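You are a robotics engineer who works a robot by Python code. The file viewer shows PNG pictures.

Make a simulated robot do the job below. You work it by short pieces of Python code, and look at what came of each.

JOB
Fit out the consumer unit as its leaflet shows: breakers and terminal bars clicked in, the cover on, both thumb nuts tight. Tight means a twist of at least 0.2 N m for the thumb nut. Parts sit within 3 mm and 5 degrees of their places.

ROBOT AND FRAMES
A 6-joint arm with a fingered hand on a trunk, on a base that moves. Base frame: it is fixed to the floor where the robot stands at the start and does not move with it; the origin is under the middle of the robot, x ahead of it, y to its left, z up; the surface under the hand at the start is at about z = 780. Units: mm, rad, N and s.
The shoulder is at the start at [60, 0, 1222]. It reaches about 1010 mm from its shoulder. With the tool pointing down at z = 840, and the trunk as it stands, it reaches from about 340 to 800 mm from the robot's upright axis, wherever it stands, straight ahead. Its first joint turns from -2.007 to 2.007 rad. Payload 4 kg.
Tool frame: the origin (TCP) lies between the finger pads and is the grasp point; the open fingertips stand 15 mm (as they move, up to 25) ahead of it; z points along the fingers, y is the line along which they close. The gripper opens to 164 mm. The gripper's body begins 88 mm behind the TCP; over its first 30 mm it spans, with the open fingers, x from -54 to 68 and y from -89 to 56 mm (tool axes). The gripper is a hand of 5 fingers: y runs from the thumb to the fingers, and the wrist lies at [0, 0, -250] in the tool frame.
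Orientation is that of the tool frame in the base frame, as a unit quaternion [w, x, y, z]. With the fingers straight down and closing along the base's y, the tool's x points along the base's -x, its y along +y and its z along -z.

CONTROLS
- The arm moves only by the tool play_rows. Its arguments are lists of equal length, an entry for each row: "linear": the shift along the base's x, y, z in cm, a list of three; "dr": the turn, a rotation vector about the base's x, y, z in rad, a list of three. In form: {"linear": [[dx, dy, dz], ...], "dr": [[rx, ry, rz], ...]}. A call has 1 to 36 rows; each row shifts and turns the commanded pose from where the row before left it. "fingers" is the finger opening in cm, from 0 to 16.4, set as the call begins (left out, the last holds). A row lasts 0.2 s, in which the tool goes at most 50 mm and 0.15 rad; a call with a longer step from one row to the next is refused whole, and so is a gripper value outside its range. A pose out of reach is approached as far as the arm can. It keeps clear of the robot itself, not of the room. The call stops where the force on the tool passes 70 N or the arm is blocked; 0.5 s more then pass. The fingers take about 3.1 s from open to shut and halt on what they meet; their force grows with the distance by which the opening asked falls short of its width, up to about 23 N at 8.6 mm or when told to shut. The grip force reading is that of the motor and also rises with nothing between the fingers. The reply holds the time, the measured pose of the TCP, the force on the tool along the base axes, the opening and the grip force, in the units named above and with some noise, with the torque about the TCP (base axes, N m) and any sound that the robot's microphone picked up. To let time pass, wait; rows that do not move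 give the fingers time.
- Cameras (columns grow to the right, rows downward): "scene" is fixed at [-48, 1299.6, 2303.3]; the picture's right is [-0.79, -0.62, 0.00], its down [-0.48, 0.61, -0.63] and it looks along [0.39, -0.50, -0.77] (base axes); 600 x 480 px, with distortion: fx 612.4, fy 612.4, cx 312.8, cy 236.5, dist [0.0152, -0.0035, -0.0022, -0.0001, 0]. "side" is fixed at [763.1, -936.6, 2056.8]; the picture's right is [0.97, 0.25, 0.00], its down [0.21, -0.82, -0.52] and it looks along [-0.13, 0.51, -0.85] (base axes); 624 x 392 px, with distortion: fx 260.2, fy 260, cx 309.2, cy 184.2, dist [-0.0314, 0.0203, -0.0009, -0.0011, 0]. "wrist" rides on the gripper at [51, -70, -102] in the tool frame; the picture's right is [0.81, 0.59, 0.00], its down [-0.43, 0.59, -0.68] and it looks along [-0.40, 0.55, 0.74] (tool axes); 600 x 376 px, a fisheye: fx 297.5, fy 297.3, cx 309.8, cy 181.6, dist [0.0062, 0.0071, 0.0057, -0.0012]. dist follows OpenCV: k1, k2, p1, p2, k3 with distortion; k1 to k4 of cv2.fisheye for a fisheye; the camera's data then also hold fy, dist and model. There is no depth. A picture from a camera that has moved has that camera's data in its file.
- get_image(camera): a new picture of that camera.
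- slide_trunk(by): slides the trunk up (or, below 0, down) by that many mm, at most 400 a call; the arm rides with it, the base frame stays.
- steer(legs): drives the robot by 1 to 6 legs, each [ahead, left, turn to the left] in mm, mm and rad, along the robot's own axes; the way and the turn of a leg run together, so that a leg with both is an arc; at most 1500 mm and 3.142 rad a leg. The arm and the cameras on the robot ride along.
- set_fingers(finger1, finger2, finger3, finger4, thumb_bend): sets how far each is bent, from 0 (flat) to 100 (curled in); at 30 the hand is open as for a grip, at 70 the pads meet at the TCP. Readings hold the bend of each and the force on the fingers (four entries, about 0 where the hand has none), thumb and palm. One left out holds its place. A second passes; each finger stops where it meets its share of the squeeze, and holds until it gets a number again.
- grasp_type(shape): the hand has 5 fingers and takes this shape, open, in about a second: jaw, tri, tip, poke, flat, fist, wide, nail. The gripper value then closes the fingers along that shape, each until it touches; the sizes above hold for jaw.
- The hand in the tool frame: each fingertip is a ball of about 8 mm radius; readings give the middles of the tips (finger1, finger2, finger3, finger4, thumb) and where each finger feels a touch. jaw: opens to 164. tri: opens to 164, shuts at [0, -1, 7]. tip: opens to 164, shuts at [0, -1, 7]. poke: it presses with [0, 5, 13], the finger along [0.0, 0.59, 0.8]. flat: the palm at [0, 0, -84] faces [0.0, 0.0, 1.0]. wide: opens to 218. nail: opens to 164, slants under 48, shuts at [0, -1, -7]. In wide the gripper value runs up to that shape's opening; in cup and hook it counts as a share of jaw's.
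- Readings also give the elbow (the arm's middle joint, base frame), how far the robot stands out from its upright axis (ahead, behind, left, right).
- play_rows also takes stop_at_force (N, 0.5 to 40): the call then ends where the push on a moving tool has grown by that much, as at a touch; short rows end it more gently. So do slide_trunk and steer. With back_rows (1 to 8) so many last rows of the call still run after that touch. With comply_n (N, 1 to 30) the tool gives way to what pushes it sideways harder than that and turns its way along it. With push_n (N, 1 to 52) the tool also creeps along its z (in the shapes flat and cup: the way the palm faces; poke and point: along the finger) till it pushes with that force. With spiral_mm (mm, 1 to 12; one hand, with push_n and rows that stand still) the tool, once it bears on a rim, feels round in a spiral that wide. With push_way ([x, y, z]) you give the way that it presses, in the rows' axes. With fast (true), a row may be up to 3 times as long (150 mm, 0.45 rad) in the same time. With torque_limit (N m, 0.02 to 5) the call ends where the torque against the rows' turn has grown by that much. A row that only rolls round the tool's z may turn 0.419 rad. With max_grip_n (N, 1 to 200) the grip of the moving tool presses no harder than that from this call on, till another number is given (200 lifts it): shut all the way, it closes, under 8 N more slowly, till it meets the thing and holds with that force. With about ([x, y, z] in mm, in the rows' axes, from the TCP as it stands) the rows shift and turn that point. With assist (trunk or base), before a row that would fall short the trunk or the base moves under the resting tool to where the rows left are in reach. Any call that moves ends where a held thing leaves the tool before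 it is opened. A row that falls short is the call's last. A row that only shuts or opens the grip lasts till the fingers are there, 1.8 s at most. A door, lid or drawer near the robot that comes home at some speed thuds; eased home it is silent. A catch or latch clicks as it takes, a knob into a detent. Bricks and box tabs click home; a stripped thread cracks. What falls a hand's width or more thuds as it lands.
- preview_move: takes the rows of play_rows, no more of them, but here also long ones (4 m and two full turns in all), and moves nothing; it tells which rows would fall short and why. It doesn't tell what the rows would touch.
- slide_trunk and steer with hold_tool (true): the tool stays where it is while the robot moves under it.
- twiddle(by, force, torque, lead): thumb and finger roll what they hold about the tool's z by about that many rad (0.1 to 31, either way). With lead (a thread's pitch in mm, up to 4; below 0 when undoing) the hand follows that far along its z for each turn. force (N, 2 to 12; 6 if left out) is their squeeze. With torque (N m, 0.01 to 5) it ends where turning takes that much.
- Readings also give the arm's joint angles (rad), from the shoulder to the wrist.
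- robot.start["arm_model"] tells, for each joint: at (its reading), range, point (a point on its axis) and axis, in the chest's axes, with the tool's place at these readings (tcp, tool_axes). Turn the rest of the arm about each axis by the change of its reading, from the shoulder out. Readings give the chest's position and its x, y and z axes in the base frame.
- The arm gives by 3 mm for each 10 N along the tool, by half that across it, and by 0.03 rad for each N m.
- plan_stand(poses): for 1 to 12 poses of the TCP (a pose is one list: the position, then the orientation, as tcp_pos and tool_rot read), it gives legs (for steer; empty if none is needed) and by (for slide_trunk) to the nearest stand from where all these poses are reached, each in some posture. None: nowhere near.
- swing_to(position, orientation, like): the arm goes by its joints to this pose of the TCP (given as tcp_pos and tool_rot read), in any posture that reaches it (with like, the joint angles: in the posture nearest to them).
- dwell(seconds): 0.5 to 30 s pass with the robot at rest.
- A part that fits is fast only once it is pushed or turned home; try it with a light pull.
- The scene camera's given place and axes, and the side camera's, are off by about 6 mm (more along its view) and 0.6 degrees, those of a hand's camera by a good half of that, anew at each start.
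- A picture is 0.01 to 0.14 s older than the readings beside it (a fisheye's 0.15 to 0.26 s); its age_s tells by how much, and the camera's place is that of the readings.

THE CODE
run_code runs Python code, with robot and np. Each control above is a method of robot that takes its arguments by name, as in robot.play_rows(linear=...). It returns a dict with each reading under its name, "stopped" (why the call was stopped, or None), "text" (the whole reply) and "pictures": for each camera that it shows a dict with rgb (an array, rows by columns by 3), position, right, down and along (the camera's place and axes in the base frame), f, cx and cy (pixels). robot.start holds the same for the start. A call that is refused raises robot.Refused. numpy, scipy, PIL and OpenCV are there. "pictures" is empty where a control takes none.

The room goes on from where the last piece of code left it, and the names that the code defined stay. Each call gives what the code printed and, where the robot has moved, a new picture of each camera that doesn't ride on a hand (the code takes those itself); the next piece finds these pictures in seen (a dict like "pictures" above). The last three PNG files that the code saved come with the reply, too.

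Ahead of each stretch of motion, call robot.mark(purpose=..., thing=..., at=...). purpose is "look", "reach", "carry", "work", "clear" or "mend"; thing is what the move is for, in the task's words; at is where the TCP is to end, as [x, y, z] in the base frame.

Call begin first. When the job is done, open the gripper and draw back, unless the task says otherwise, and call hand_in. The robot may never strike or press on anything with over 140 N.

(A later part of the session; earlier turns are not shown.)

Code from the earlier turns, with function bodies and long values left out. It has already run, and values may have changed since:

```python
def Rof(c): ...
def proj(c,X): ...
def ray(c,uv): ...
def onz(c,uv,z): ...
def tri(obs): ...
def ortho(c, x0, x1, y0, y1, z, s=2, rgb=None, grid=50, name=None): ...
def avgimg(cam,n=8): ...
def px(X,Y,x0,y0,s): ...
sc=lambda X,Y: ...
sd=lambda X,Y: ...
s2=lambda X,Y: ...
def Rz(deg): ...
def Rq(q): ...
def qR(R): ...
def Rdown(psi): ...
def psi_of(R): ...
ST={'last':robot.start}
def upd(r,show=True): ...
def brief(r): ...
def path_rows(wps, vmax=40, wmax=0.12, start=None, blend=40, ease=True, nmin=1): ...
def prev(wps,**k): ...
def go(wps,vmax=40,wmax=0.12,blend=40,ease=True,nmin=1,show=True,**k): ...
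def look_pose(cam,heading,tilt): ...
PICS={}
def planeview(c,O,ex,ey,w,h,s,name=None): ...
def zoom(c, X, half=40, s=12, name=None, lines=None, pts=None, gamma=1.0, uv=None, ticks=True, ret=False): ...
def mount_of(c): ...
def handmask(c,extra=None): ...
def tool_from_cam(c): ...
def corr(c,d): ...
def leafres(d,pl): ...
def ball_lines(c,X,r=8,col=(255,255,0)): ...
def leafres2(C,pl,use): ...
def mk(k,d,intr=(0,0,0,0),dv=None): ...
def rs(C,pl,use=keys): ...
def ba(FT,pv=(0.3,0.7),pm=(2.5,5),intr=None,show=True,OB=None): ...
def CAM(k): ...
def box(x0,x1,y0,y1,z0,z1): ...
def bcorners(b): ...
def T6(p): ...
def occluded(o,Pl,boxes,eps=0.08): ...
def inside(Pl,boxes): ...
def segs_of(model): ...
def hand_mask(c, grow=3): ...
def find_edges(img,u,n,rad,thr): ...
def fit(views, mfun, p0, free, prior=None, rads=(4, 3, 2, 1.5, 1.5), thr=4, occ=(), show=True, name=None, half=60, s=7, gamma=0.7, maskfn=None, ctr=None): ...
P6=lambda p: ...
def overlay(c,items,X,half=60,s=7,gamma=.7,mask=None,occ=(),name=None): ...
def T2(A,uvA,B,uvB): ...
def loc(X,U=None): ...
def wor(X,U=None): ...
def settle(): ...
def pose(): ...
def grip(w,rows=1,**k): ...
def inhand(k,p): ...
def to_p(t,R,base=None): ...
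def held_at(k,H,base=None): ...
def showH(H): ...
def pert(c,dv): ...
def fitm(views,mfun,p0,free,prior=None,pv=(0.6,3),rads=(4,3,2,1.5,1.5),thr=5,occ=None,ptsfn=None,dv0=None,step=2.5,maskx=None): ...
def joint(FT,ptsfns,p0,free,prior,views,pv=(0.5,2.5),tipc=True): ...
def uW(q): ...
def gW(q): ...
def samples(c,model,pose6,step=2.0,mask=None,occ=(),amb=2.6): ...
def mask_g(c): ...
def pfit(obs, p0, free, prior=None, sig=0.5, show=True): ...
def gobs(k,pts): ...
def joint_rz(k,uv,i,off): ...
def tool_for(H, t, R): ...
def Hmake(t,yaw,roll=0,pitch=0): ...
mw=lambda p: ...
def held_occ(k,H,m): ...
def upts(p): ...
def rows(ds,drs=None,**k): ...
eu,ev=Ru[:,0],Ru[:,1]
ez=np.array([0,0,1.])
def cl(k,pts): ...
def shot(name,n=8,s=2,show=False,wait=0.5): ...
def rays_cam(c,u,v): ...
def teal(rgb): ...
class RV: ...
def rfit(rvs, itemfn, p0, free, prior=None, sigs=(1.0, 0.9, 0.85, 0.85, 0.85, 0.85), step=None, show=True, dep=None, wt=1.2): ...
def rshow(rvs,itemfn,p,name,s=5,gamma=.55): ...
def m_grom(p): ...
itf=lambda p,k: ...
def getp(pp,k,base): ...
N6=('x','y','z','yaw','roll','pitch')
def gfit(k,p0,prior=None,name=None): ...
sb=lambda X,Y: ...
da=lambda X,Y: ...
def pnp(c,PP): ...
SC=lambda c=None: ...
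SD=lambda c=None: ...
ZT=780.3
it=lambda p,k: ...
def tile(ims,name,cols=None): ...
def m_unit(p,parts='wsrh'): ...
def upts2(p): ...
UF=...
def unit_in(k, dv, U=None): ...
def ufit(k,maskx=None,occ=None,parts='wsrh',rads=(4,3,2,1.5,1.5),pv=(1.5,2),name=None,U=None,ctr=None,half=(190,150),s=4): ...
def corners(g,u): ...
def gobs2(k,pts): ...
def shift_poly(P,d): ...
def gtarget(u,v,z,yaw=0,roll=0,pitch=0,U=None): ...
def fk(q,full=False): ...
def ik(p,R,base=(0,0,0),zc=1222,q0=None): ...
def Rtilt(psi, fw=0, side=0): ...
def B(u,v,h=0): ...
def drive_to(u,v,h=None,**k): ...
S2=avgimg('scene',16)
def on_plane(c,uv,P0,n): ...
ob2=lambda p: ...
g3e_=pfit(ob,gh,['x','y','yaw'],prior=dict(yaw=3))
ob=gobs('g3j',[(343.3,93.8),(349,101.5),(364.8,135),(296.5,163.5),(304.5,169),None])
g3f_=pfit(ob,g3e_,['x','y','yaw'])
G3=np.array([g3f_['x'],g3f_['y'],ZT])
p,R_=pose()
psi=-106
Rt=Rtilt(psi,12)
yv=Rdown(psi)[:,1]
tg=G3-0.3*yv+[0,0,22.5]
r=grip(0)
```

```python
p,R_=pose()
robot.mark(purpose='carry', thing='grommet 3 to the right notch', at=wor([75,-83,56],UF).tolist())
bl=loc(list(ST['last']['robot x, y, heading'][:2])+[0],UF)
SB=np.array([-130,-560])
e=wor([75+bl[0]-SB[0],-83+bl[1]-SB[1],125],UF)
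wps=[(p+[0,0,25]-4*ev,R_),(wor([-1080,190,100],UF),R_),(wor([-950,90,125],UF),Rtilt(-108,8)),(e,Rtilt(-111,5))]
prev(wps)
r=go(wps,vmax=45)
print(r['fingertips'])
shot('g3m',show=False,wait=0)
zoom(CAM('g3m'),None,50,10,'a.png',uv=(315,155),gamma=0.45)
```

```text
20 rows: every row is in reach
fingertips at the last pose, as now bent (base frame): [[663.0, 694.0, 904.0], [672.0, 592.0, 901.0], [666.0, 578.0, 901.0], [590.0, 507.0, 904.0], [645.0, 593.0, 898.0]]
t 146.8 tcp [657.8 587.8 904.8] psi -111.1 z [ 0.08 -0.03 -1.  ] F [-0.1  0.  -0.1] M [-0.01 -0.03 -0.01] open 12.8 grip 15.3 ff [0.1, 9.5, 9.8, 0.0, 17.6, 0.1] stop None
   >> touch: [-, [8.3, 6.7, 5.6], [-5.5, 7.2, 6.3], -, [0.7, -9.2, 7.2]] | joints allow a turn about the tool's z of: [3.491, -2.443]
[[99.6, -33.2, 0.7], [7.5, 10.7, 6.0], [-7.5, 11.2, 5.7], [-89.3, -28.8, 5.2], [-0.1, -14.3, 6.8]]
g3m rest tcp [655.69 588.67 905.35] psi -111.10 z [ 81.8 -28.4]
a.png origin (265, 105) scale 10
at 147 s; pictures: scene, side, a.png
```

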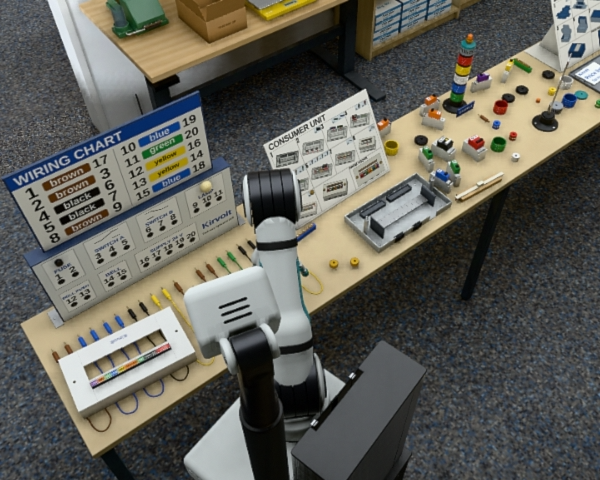

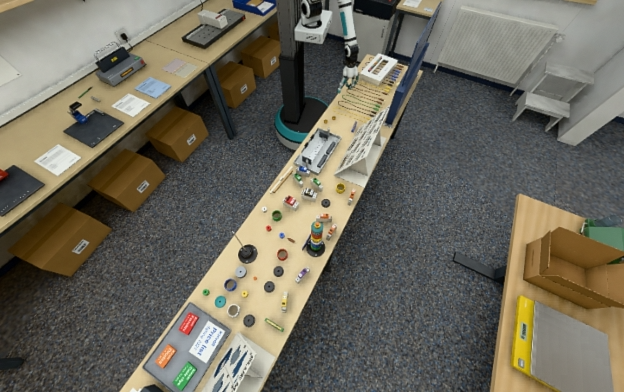

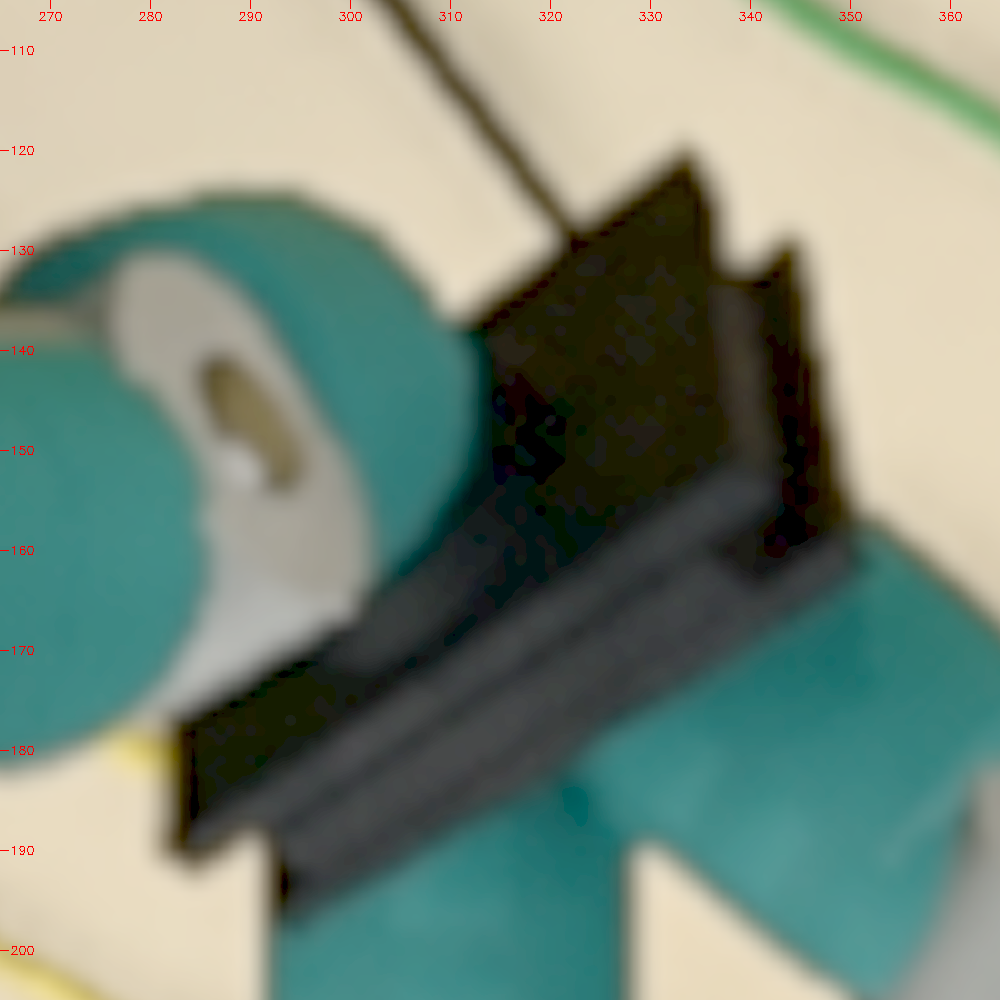

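```python
gh=held_at('g3m',Hmake([2,-1,21],188,3,0),g3f_) if False else None
p,R_=pose(); g0=dict(g3f_); g0.update(x=p[0],y=p[1],z=p[2]-21,yaw=psi_of(R_)+180+8)
ob=gobs('g3m',[(334,118.3),(344.5,128),(351.2,161.5),(283.5,192),(294,198.3),None])
g3g_=pfit(ob,g0,['x','y','z','yaw','roll','pitch'],prior=dict(z=1.0,roll=6,pitch=4))
H13=inhand('g3m',g3g_); showH(H13)
r=drive_to(*SB)
shot('g3n',show=True)
```

```text
pfit x=657.86(0.37) y=591.04(0.44) z=885.36(0.53) yaw=78.24(0.78) roll=-1.32(1.01) pitch=-2.93(0.73) res [0.3, 1.0, -0.9, -0.6, 0.4, 0.2, -1.5, -1.3, 1.8, 0.7]
in hand t [ 2.93 -0.55 20.03] rot(deg) [-170.95    3.61   -3.56]
leg [-200.3 -568.3    0. ]
t 150.8 tcp [452.   15.4 905.1] psi -111.1 z [ 0.08 -0.03 -1.  ] F [ 0.   0.4 -0.1] M [ 0.02  0.02 -0.01] open 12.8 grip 16.4 ff [0.1, 10.1, 9.2, 0.0, 18.3, 0.0] stop None
   >> touch: [-, [8.7, 5.5, 5.9], [-7.1, 6.4, 6.0], -, [1.1, -8.8, 7.3]]
[42.9, 336.9, -0.003] [-131.88 -567.56 -779.81]
t 151.3 tcp [451.8  15.1 905. ] psi -111.1 z [ 0.08 -0.03 -1.  ] F [0.1 0.5 0.1] M [ 0.02 -0.03  0.02] open 12.8 grip 16.4 ff [0.0, 10.1, 9.1, 0.0, 18.3, 0.1] stop None
   >> mean force: [-0.11, 0.57, -0.36] | touch: [-, [8.6, 5.3, 6.4], [-7.0, 5.9, 6.2], -, [0.4, -9.0, 6.5]]
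g3n rest tcp [452.7   14.34 904.72] psi -111.11 z [ 83.1 -29.6]
at 151 s; pictures: scene, side, g3n.png
```

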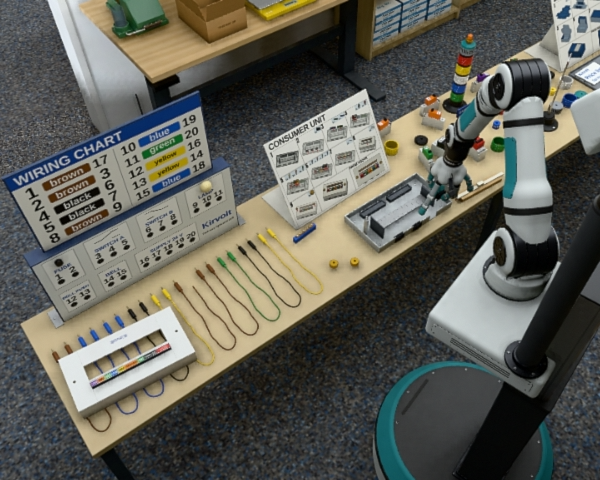

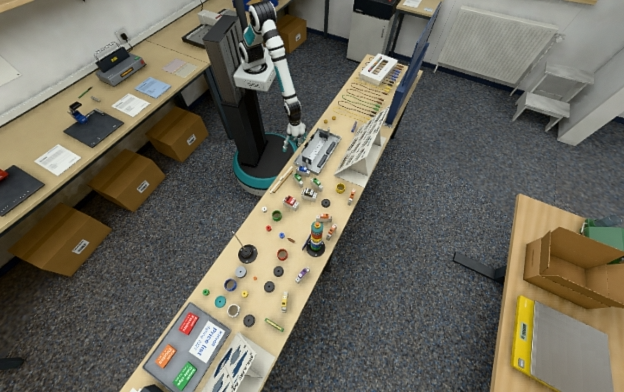

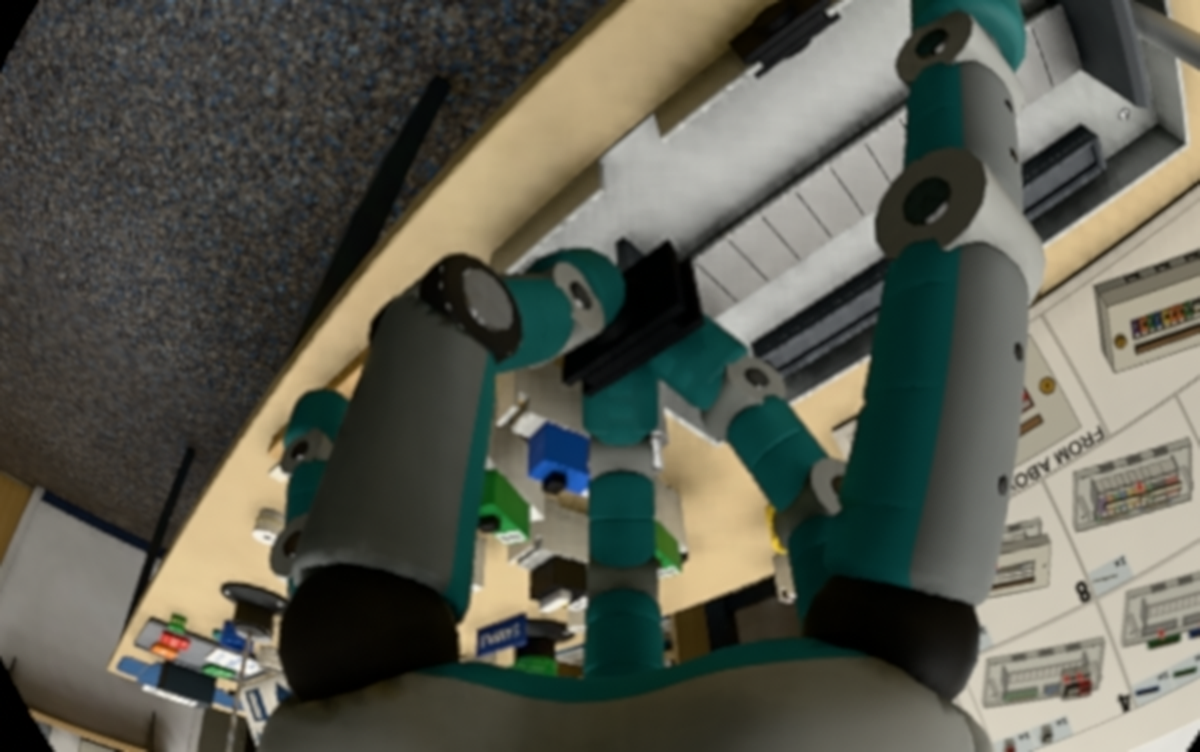

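```python
gromm=[(272,110),(357,110),(357,202),(272,202)]
u=ufit('g3n',[gromm,[(360,0),(425,0),(425,20),(375,45)]],rads=(6,4,3,2,1.5),pv=(4,3),name='a.png')
print({k:round(float(u[k]),2) for k in N6})
t,R=gtarget(74.9+1.0,-83.1,27.75+4.5,0.0,0.0,3.5,U=u)
pt,Rt=tool_for(H13,t,R); print(pt,psi_of(Rt),Rt[:,2])
```

```text
n [211] cost 6.0 
    g3n [-0.42  0.56  0.33 -1.02 -0.4  -0.14]
{'x': 561.23, 'y': 68.98, 'z': 779.54, 'yaw': -104.21, 'roll': 0.03, 'pitch': -0.06}
[460.76  15.64 832.03] -113.00594171004938 [ 0.03 -0.13 -0.99]
at 151 s; pictures: a.png
```

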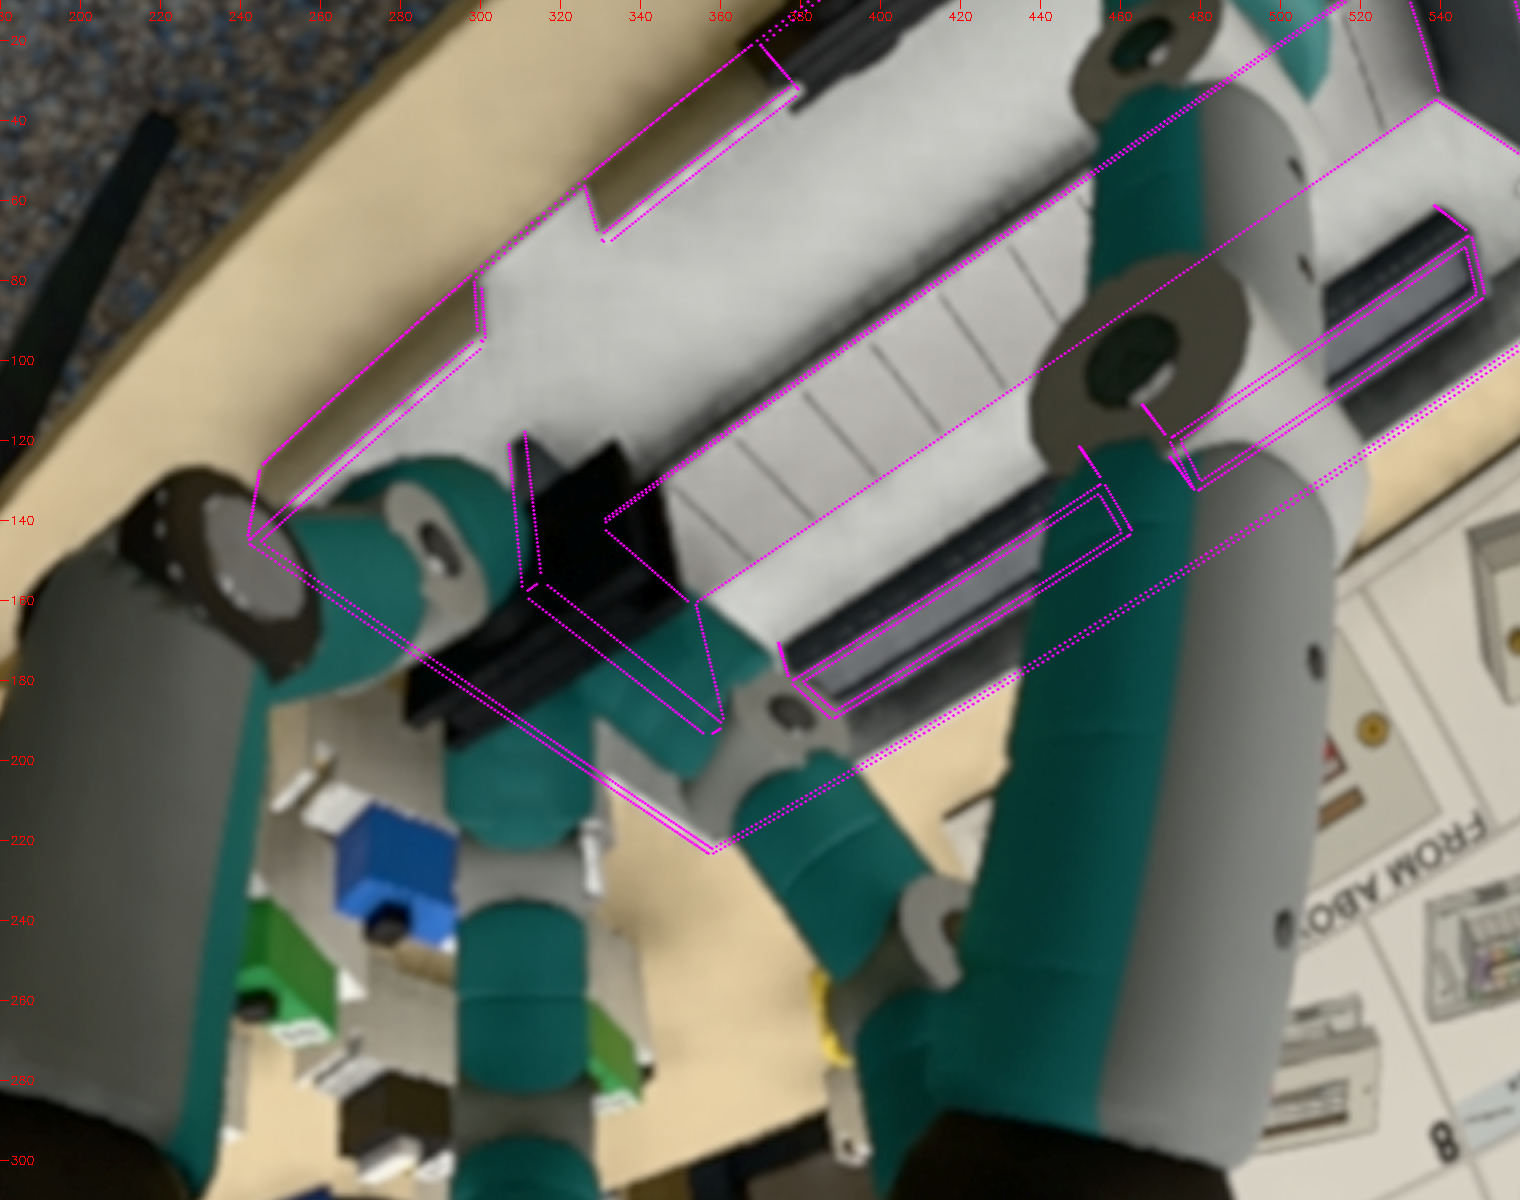

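```python
r=go([(pt+[0,0,25],Rt),(pt,Rt)],vmax=25,blend=15,stop_at_force=None) if False else go([(pt+[0,0,25],Rt),(pt,Rt)],vmax=25,blend=15)
shot('g3o')
u=ufit('g3o',[gromm,[(380,0),(440,0),(450,50),(400,75),(380,40)],[(280,235),(297,235),(297,330),(280,330)],[(230,270),(295,290),(295,330),(230,330)]],name='a.png')
gh=held_at('g3o',H13,g3g_); print(corners(gh,u), gh['yaw']-180-u['yaw'])
overlay('g3o',[(m_unit(u,'w'),P6(u)),(m_grom(gh),P6(gh))],[gh['x'],gh['y'],gh['z']+8],50,11,0.5,name='b.png')
```

```text
t 152.7 tcp [461.8  15.6 831.6] psi -112.8 z [ 0.03 -0.13 -0.99] F [ 0.4 -0.4 -0.4] M [-0.01 -0.03 -0.01] open 13.2 grip 17.3 ff [0.0, 10.8, 9.5, 0.1, 19.3, 0.0] stop None
   >> touch: [-, [9.0, 6.2, 4.8], [-6.8, 5.2, 5.9], -, [1.6, -9.2, 7.1]] | joints allow a turn about the tool's z of: [2.967, -2.967]
t 153.2 tcp [461.8  15.6 832. ] psi -112.8 z [ 0.03 -0.13 -0.99] F [-0.5 -0.8 -0.8] M [ 0.04  0.   -0.01] open 13.2 grip 17.4 ff [0.0, 10.9, 9.6, 0.1, 19.2, 0.1] stop None
   >> mean force: [-0.06, -0.03, 0.02] | touch: [-, [7.9, 6.3, 5.3], [-7.0, 5.9, 5.9], -, [1.5, -9.1, 6.8]]
g3o rest tcp [459.43  15.99 832.48] psi -112.80 z [  34.1 -134.3]
n [127] cost 4.5 
    g3o [ 1.1   0.69 -1.47 -0.12 -0.17  0.8 ]
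[[ 61.54 -82.96  30.13]
 [ 89.59 -82.85  31.83]] 0.22728841897648522
at 153 s; pictures: scene, side, a.png, b.png
```

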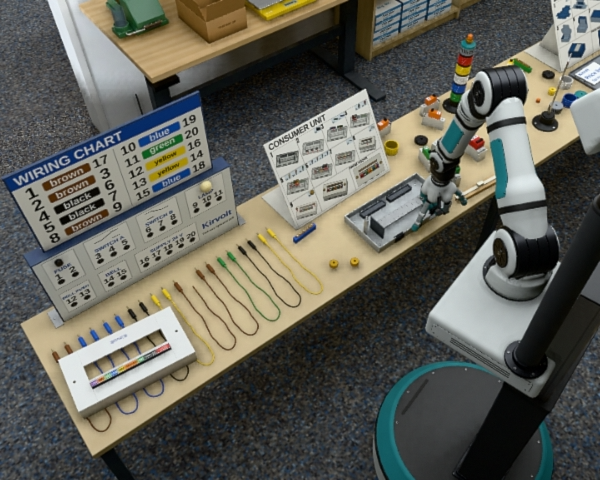

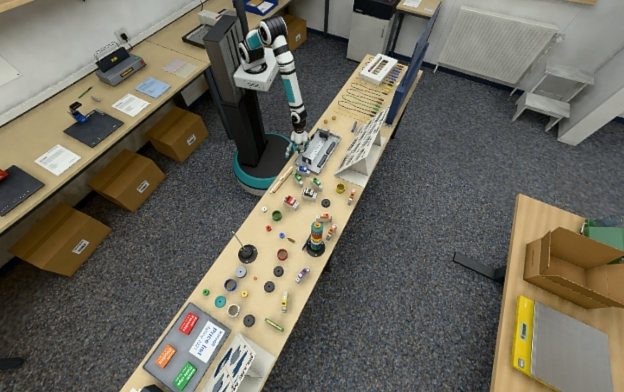

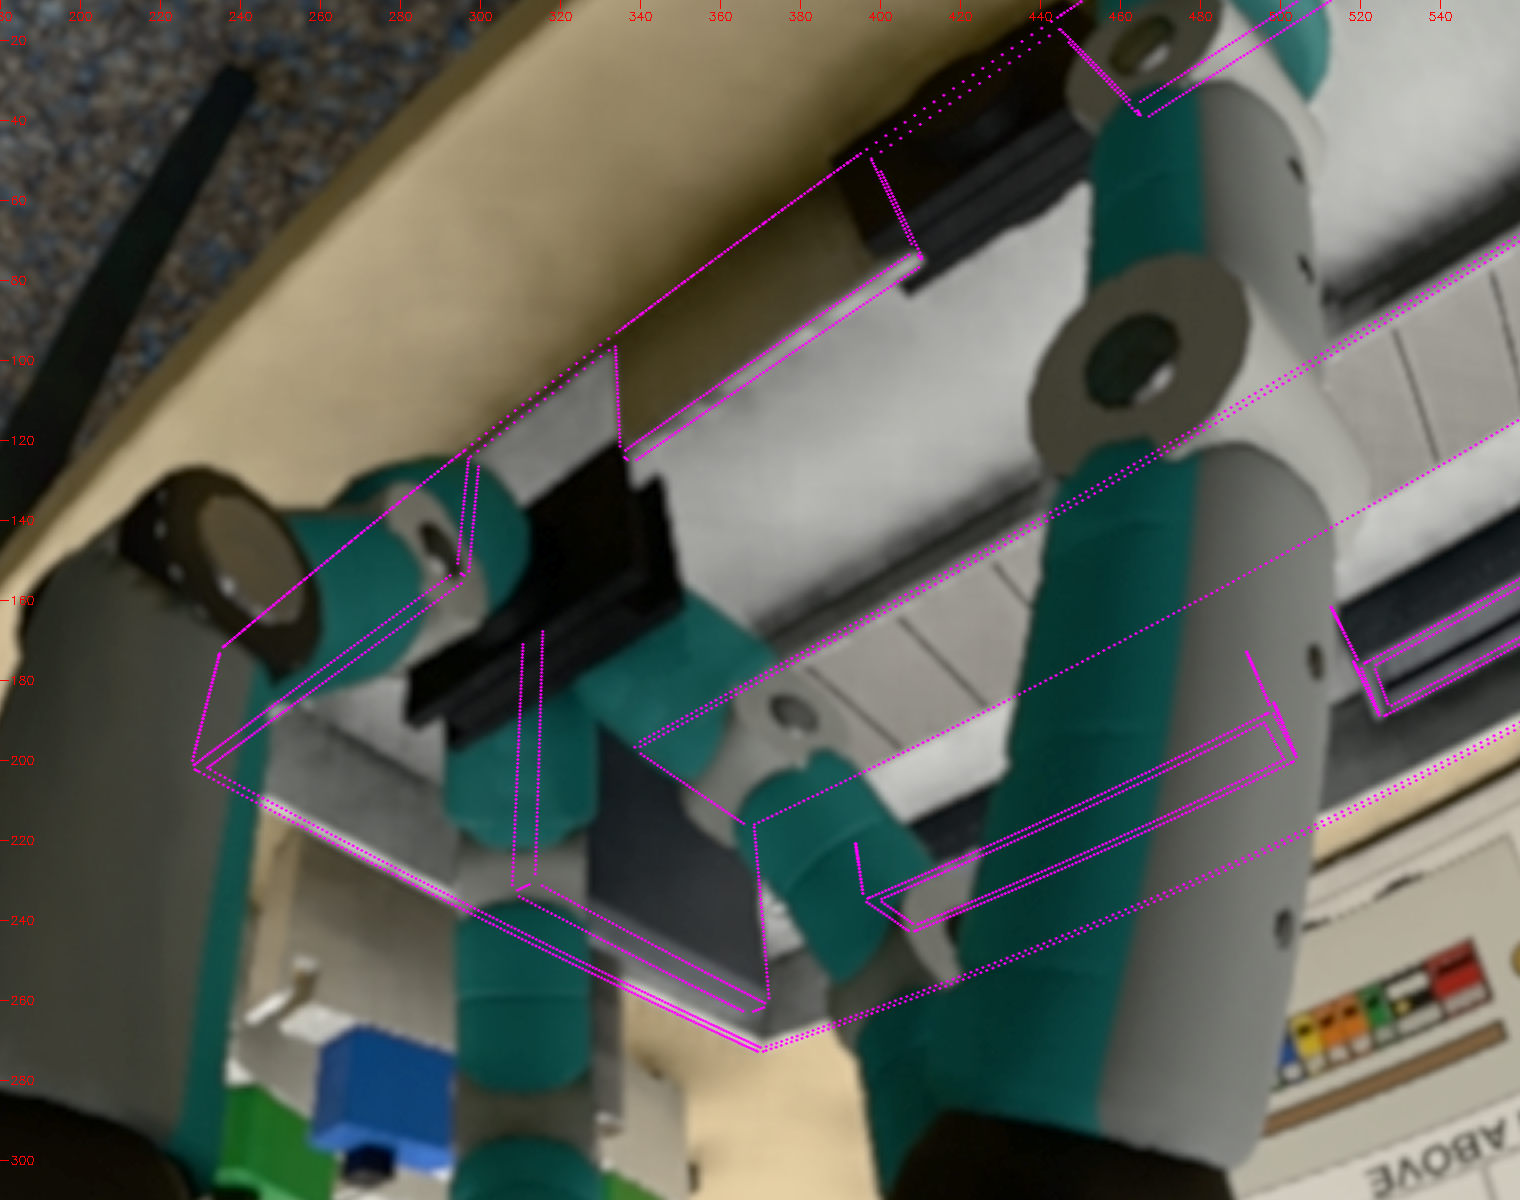

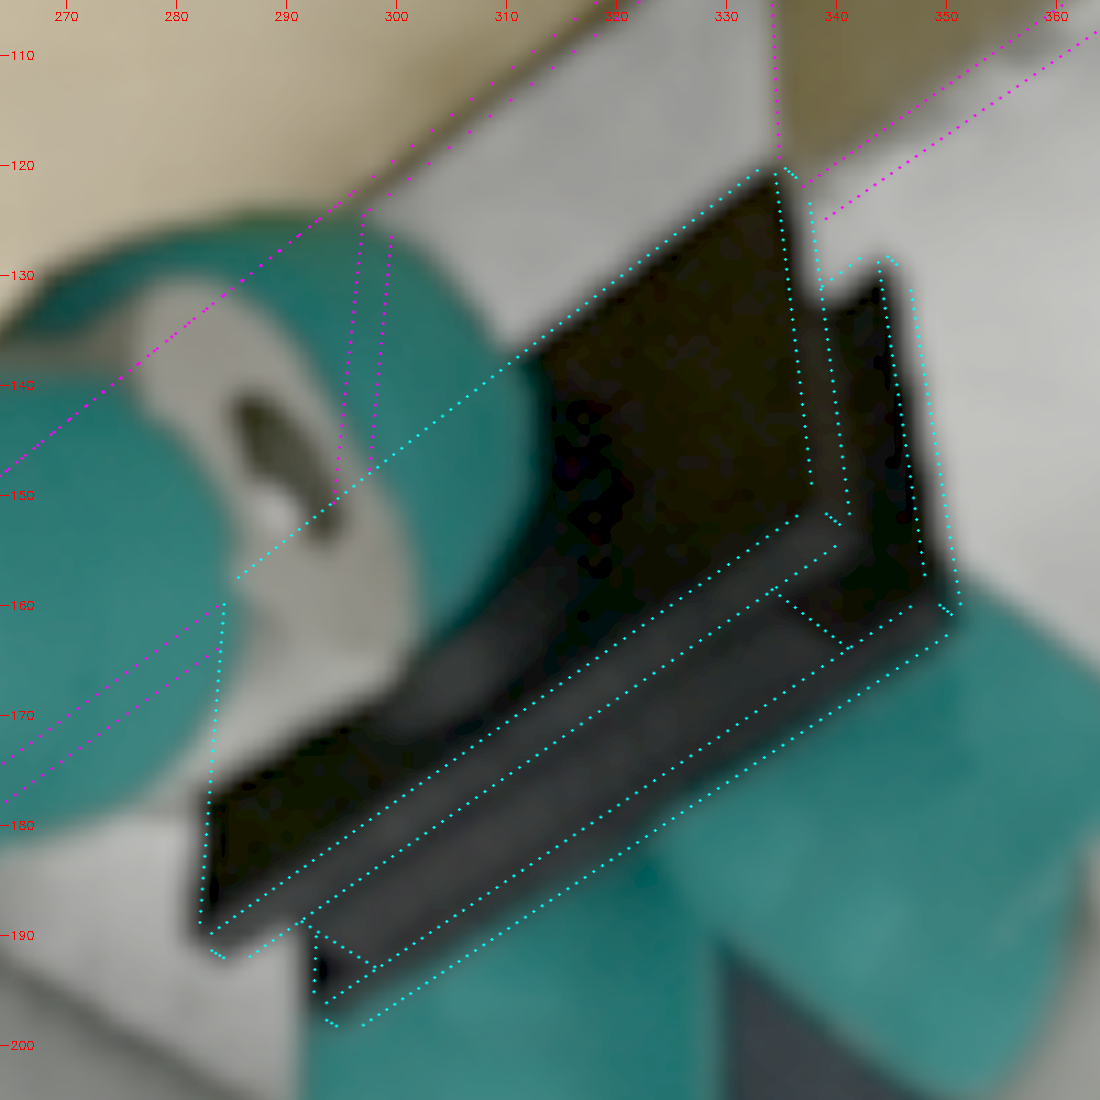

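```python
r=rows([-1.8*ez,-1.9*ez,-0.7*eu,-0.7*eu],stop_at_force=2.5)
shot('g3p')
mk=[gromm,[(380,0),(440,0),(450,50),(400,75),(380,40)],[(280,235),(297,235),(297,330),(280,330)],[(230,270),(295,290),(295,330),(230,330)]]
u=ufit('g3p',mk)
gh=held_at('g3p',H13,g3g_); print(corners(gh,u), gh['yaw']-180-u['yaw'])
overlay('g3p',[(m_unit(u,'w'),P6(u)),(m_grom(gh),P6(gh))],[gh['x'],gh['y'],gh['z']+8],50,11,0.5,name='b.png')
```

```text
t 154.3 tcp [461.1  17.2 829.1] psi -112.8 z [ 0.03 -0.13 -0.99] F [ 0.   0.1 -0.3] M [-0.01  0.    0.  ] open 13.2 grip 17.6 ff [0.0, 10.9, 9.6, 0.0, 19.3, 0.1] stop None
   >> touch: [-, [7.7, 6.0, 5.6], [-6.5, 6.3, 6.4], -, [1.0, -9.1, 7.2]] | joints allow a turn about the tool's z of: [2.967, -2.967]
t 154.8 tcp [461.   17.1 829.2] psi -112.8 z [ 0.03 -0.13 -0.99] F [ 0.2  0.1 -0.1] M [-0.03  0.    0.02] open 13.2 grip 17.1 ff [0.0, 10.6, 9.8, 0.0, 19.1, 0.0] stop None
   >> mean force: [0.44, 0.1, -0.26] | touch: [-, [8.1, 6.1, 4.5], [-6.5, 5.6, 6.3], -, [0.5, -8.4, 7.2]]
g3p rest tcp [460.67  17.54 828.8 ] psi -112.78 z [  33.1 -132.7]
n [116] cost 2.5 
    g3p [ 0.41  0.39 -0.72  0.14 -0.08  0.74]
[[ 60.2  -82.76  27.24]
 [ 88.25 -82.64  28.91]] 0.24754789083334572
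at 155 s; pictures: scene, side, b.png
```

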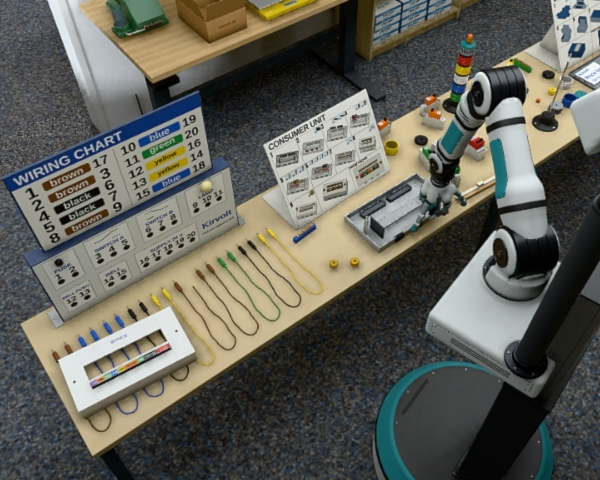

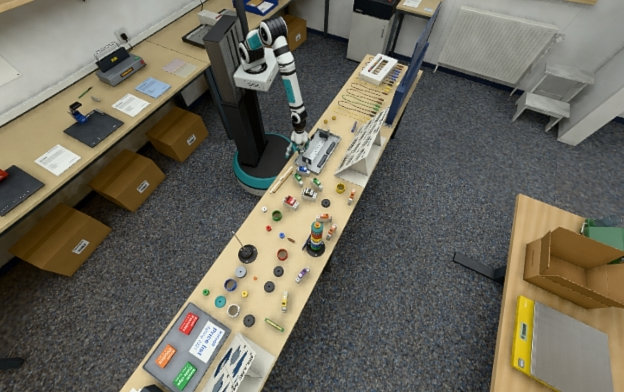

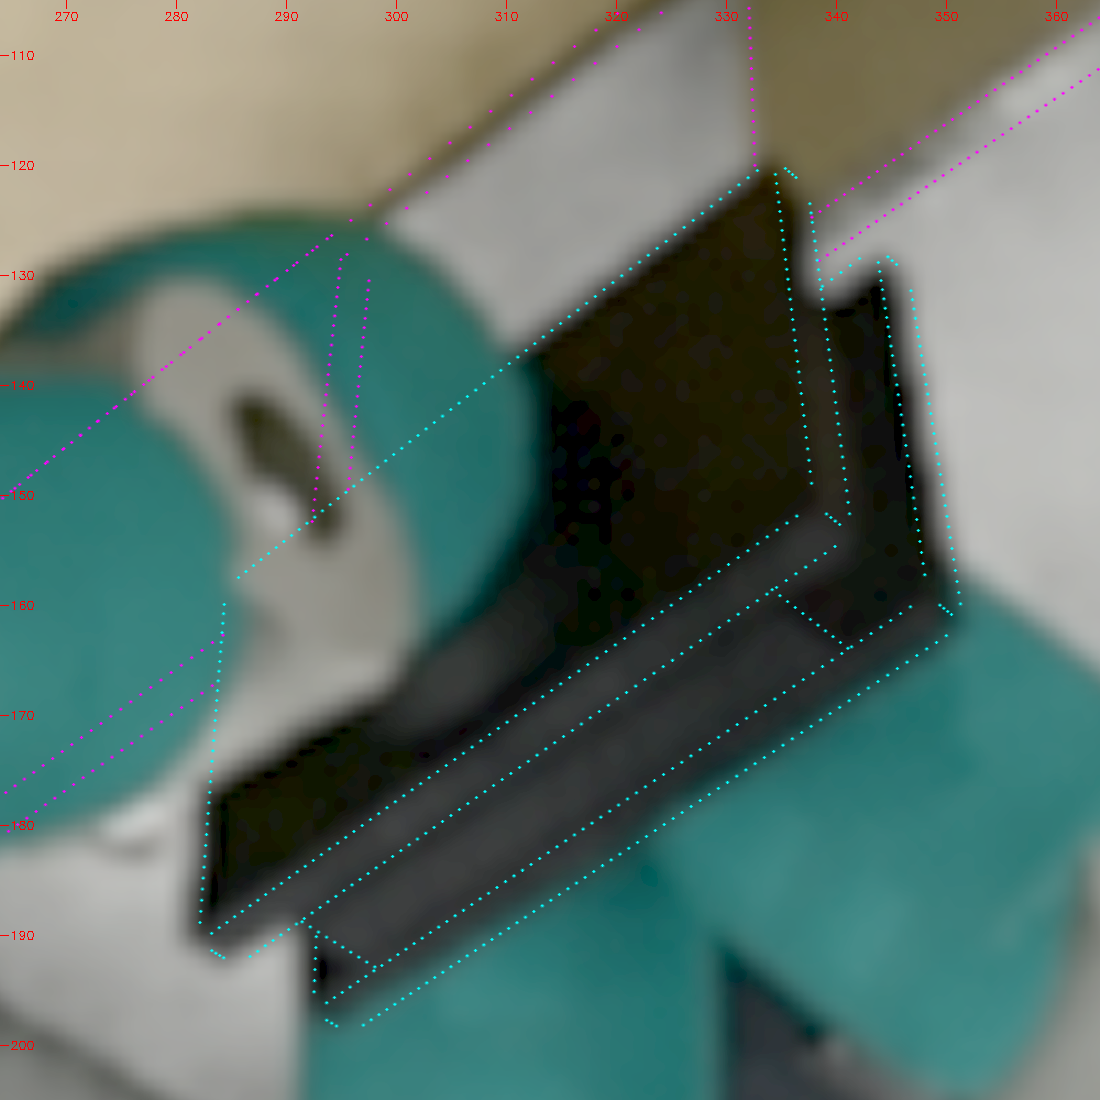

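```python
a=(ev*(np.radians(3.4))/3)
ds=[-1.3*ez-0.2*ev]+[-1.2*ez+0.45*eu]*3+[-3*ez]*4
drs=[[0,0,0]]+[a.tolist()]*3+[[0,0,0]]*4
robot.mark(purpose='work', thing='push grommet 3 home in the right notch', at=wor([73,-83.1,23],u).tolist())
r=rows(ds,drs,stop_at_force=7)
shot('g3q',wait=0)
u=ufit('g3q',mk)
gh=held_at('g3q',H13,g3g_); print(corners(gh,u), gh['yaw']-180-u['yaw'])
overlay('g3q',[(m_unit(u,'w'),P6(u)),(m_grom(gh),P6(gh))],[gh['x'],gh['y'],gh['z']+8],50,11,0.5,name='b.png')
```

```text
t 156.9 tcp [459.8  16.9 811.3] psi -112.9 z [ 0.05 -0.08 -1.  ] F [ 1.4 -0.3  0.8] M [ 0.   -0.01  0.05] open 12.8 grip 19.8 ff [0.0, 10.7, 10.8, 0.0, 19.2, 0.0] stop None
   >> touch: [-, [7.7, 7.6, 5.3], [-6.7, 7.4, 5.8], -, [0.9, -8.8, 7.9]] | joints allow a turn about the tool's z of: [3.142, -2.793]
g3q rest tcp [460.12  16.74 811.41] psi -112.90 z [ 49.3 -82.8]
n [143] cost 5.7 
    g3q [ 0.47 -0.78  0.07 -0.13  0.2  -0.16]
[[ 61.14 -82.73  11.42]
 [ 89.24 -82.58  11.6 ]] 0.3154448399336047
at 157 s; pictures: scene, side, b.png
```

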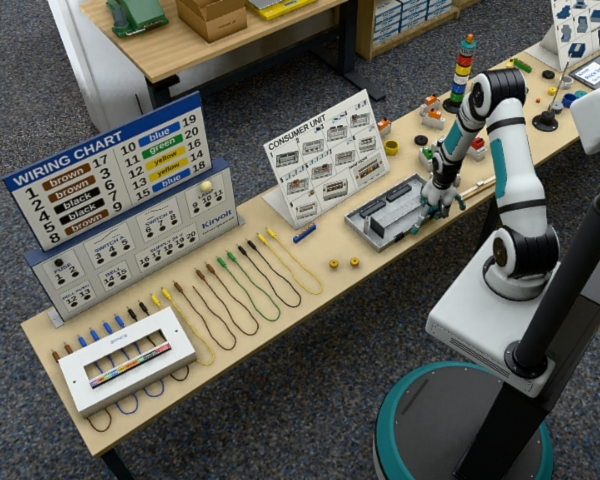

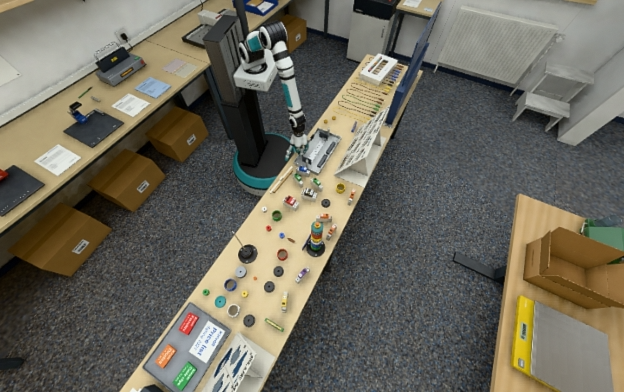

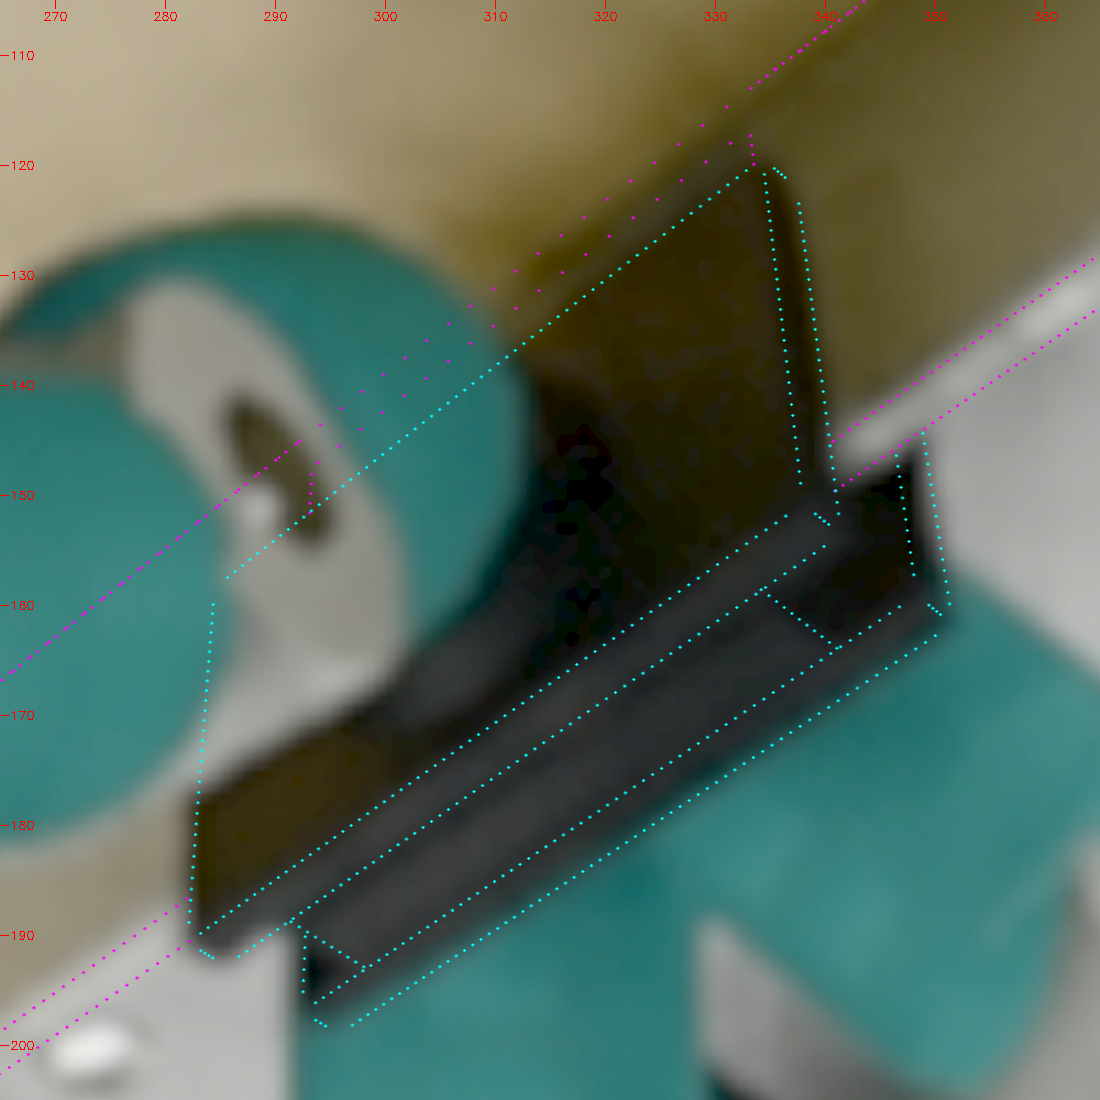

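```python
r=rows([-3*ez,-3*ez,-2*ez,-2*ez,-1.5*ez,-1.5*ez],stop_at_force=12)
shot('g3r',wait=0)
u=ufit('g3r',mk)
gh=held_at('g3r',H13,g3g_); print(corners(gh,u), gh['yaw']-180-u['yaw'])
overlay('g3r',[(m_unit(u,'w'),P6(u)),(m_grom(gh),P6(gh))],[gh['x'],gh['y'],gh['z']+8],50,11,0.5,name='b.png')
```

```text
t 158.9 tcp [460.7  17.4 805.3] psi -113.6 z [ 0.05 -0.09 -0.99] F [-1.   1.7  3.1] M [-0.19 -0.2  -0.03] open 13.1 grip 23.3 ff [0.0, 14.1, 19.9, 0.1, 25.3, 0.0] stop stopped in row 6: the force on the tool changed by as much as was asked; the commanded pose now lies on the row's line, as far along as the tool got
   >> touch: [-, [7.9, 6.4, 5.3], [-7.0, 5.9, 6.1], -, [0.5, -9.2, 7.3]] | joints allow a turn about the tool's z of: [3.142, -2.793] | stopped in row 6: the force on the tool changed by as much as was asked; the commanded pose now lies on the row's line, as far along as the tool got
g3r rest tcp [460.65  16.34 803.82] psi -113.60 z [ 50.9 -86.8]
n [155] cost 5.4 
    g3r [-0.52  0.03 -0.74  0.68 -0.2   1.68]
[[ 60.97 -82.96   3.04]
 [ 89.07 -83.11   3.33]] -0.30164838258590976
at 159 s; pictures: scene, side, b.png
```

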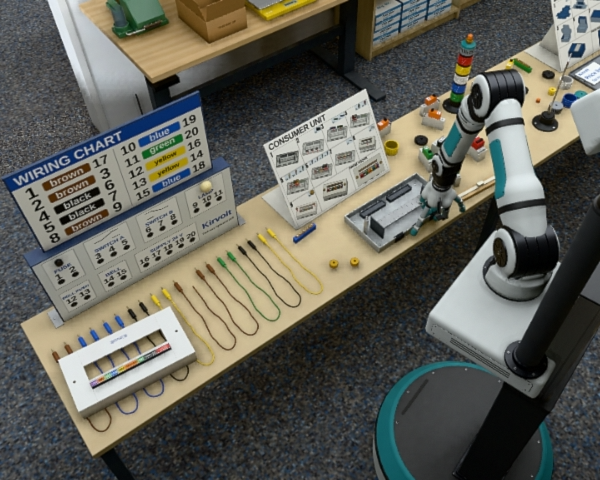

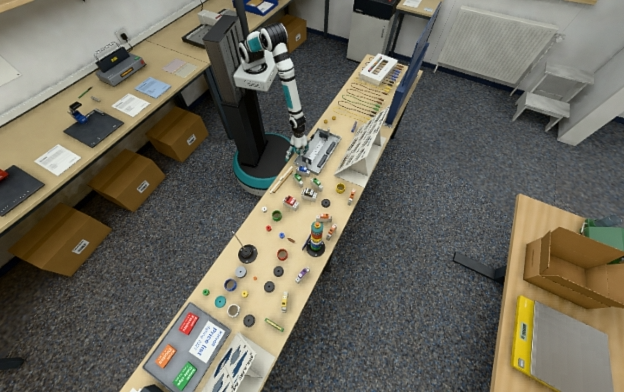

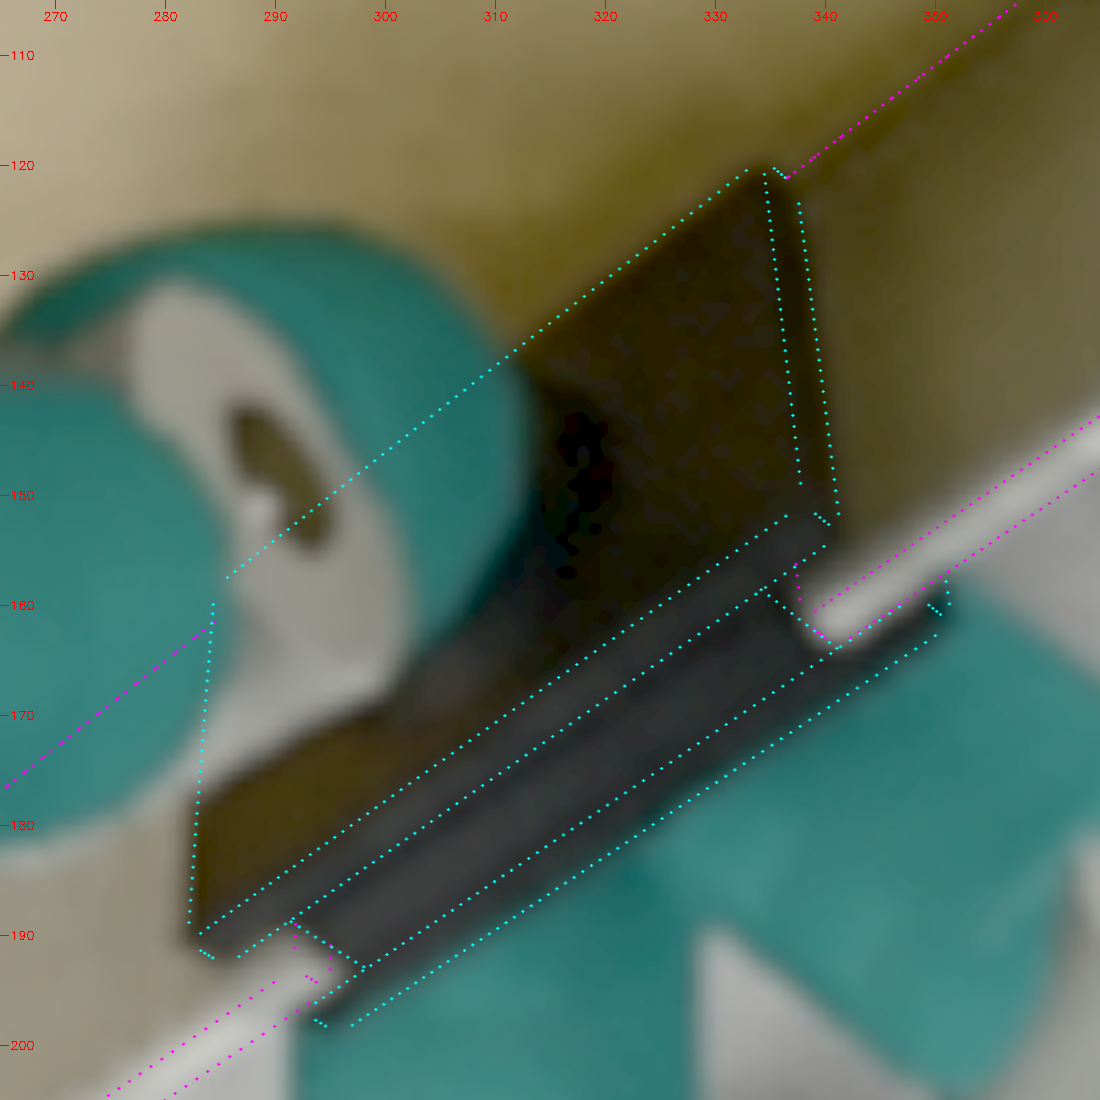

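```python
XB=np.array([752,325,792.])
ims=[]
for k in PICS:
    c=CAM(k); uv=proj(c,XB); d=np.linalg.norm(np.array(c['position'])-XB)
    if 20<uv[0]<580 and 10<uv[1]<360: print(k,np.round(uv),round(d))
zoom(CAM('g2q'),XB,75,7,'a.png',gamma=0.7)
zoom(CAM('g2p'),XB,75,7,'b.png',gamma=0.7)
zoom(SC(S2),XB,20,25,'c.png',gamma=0.7)
```

```text
w1 [486. 207.] 709
w2 [542.  58.] 437
w3 [426.  35.] 345
g1a [308. 171.] 248
w0 [335. 304.] 1025
g1b [301. 203.] 204
g1c [301. 203.] 204
g1d [294. 232.] 191
g2a [368. 284.] 353
g2b [384. 315.] 327
g2m [315. 210.] 217
g2n [326. 223.] 208
g2o [326. 223.] 208
g2p [322. 214.] 208
g2q [325. 231.] 195
g2r [325. 234.] 194
g3a [137. 324.] 779
g3m [262. 255.] 434
a.png origin (250, 156) scale 7
b.png origin (247, 139) scale 7
c.png origin (285, 211) scale 25
at 159 s; pictures: a.png, b.png, c.png
```

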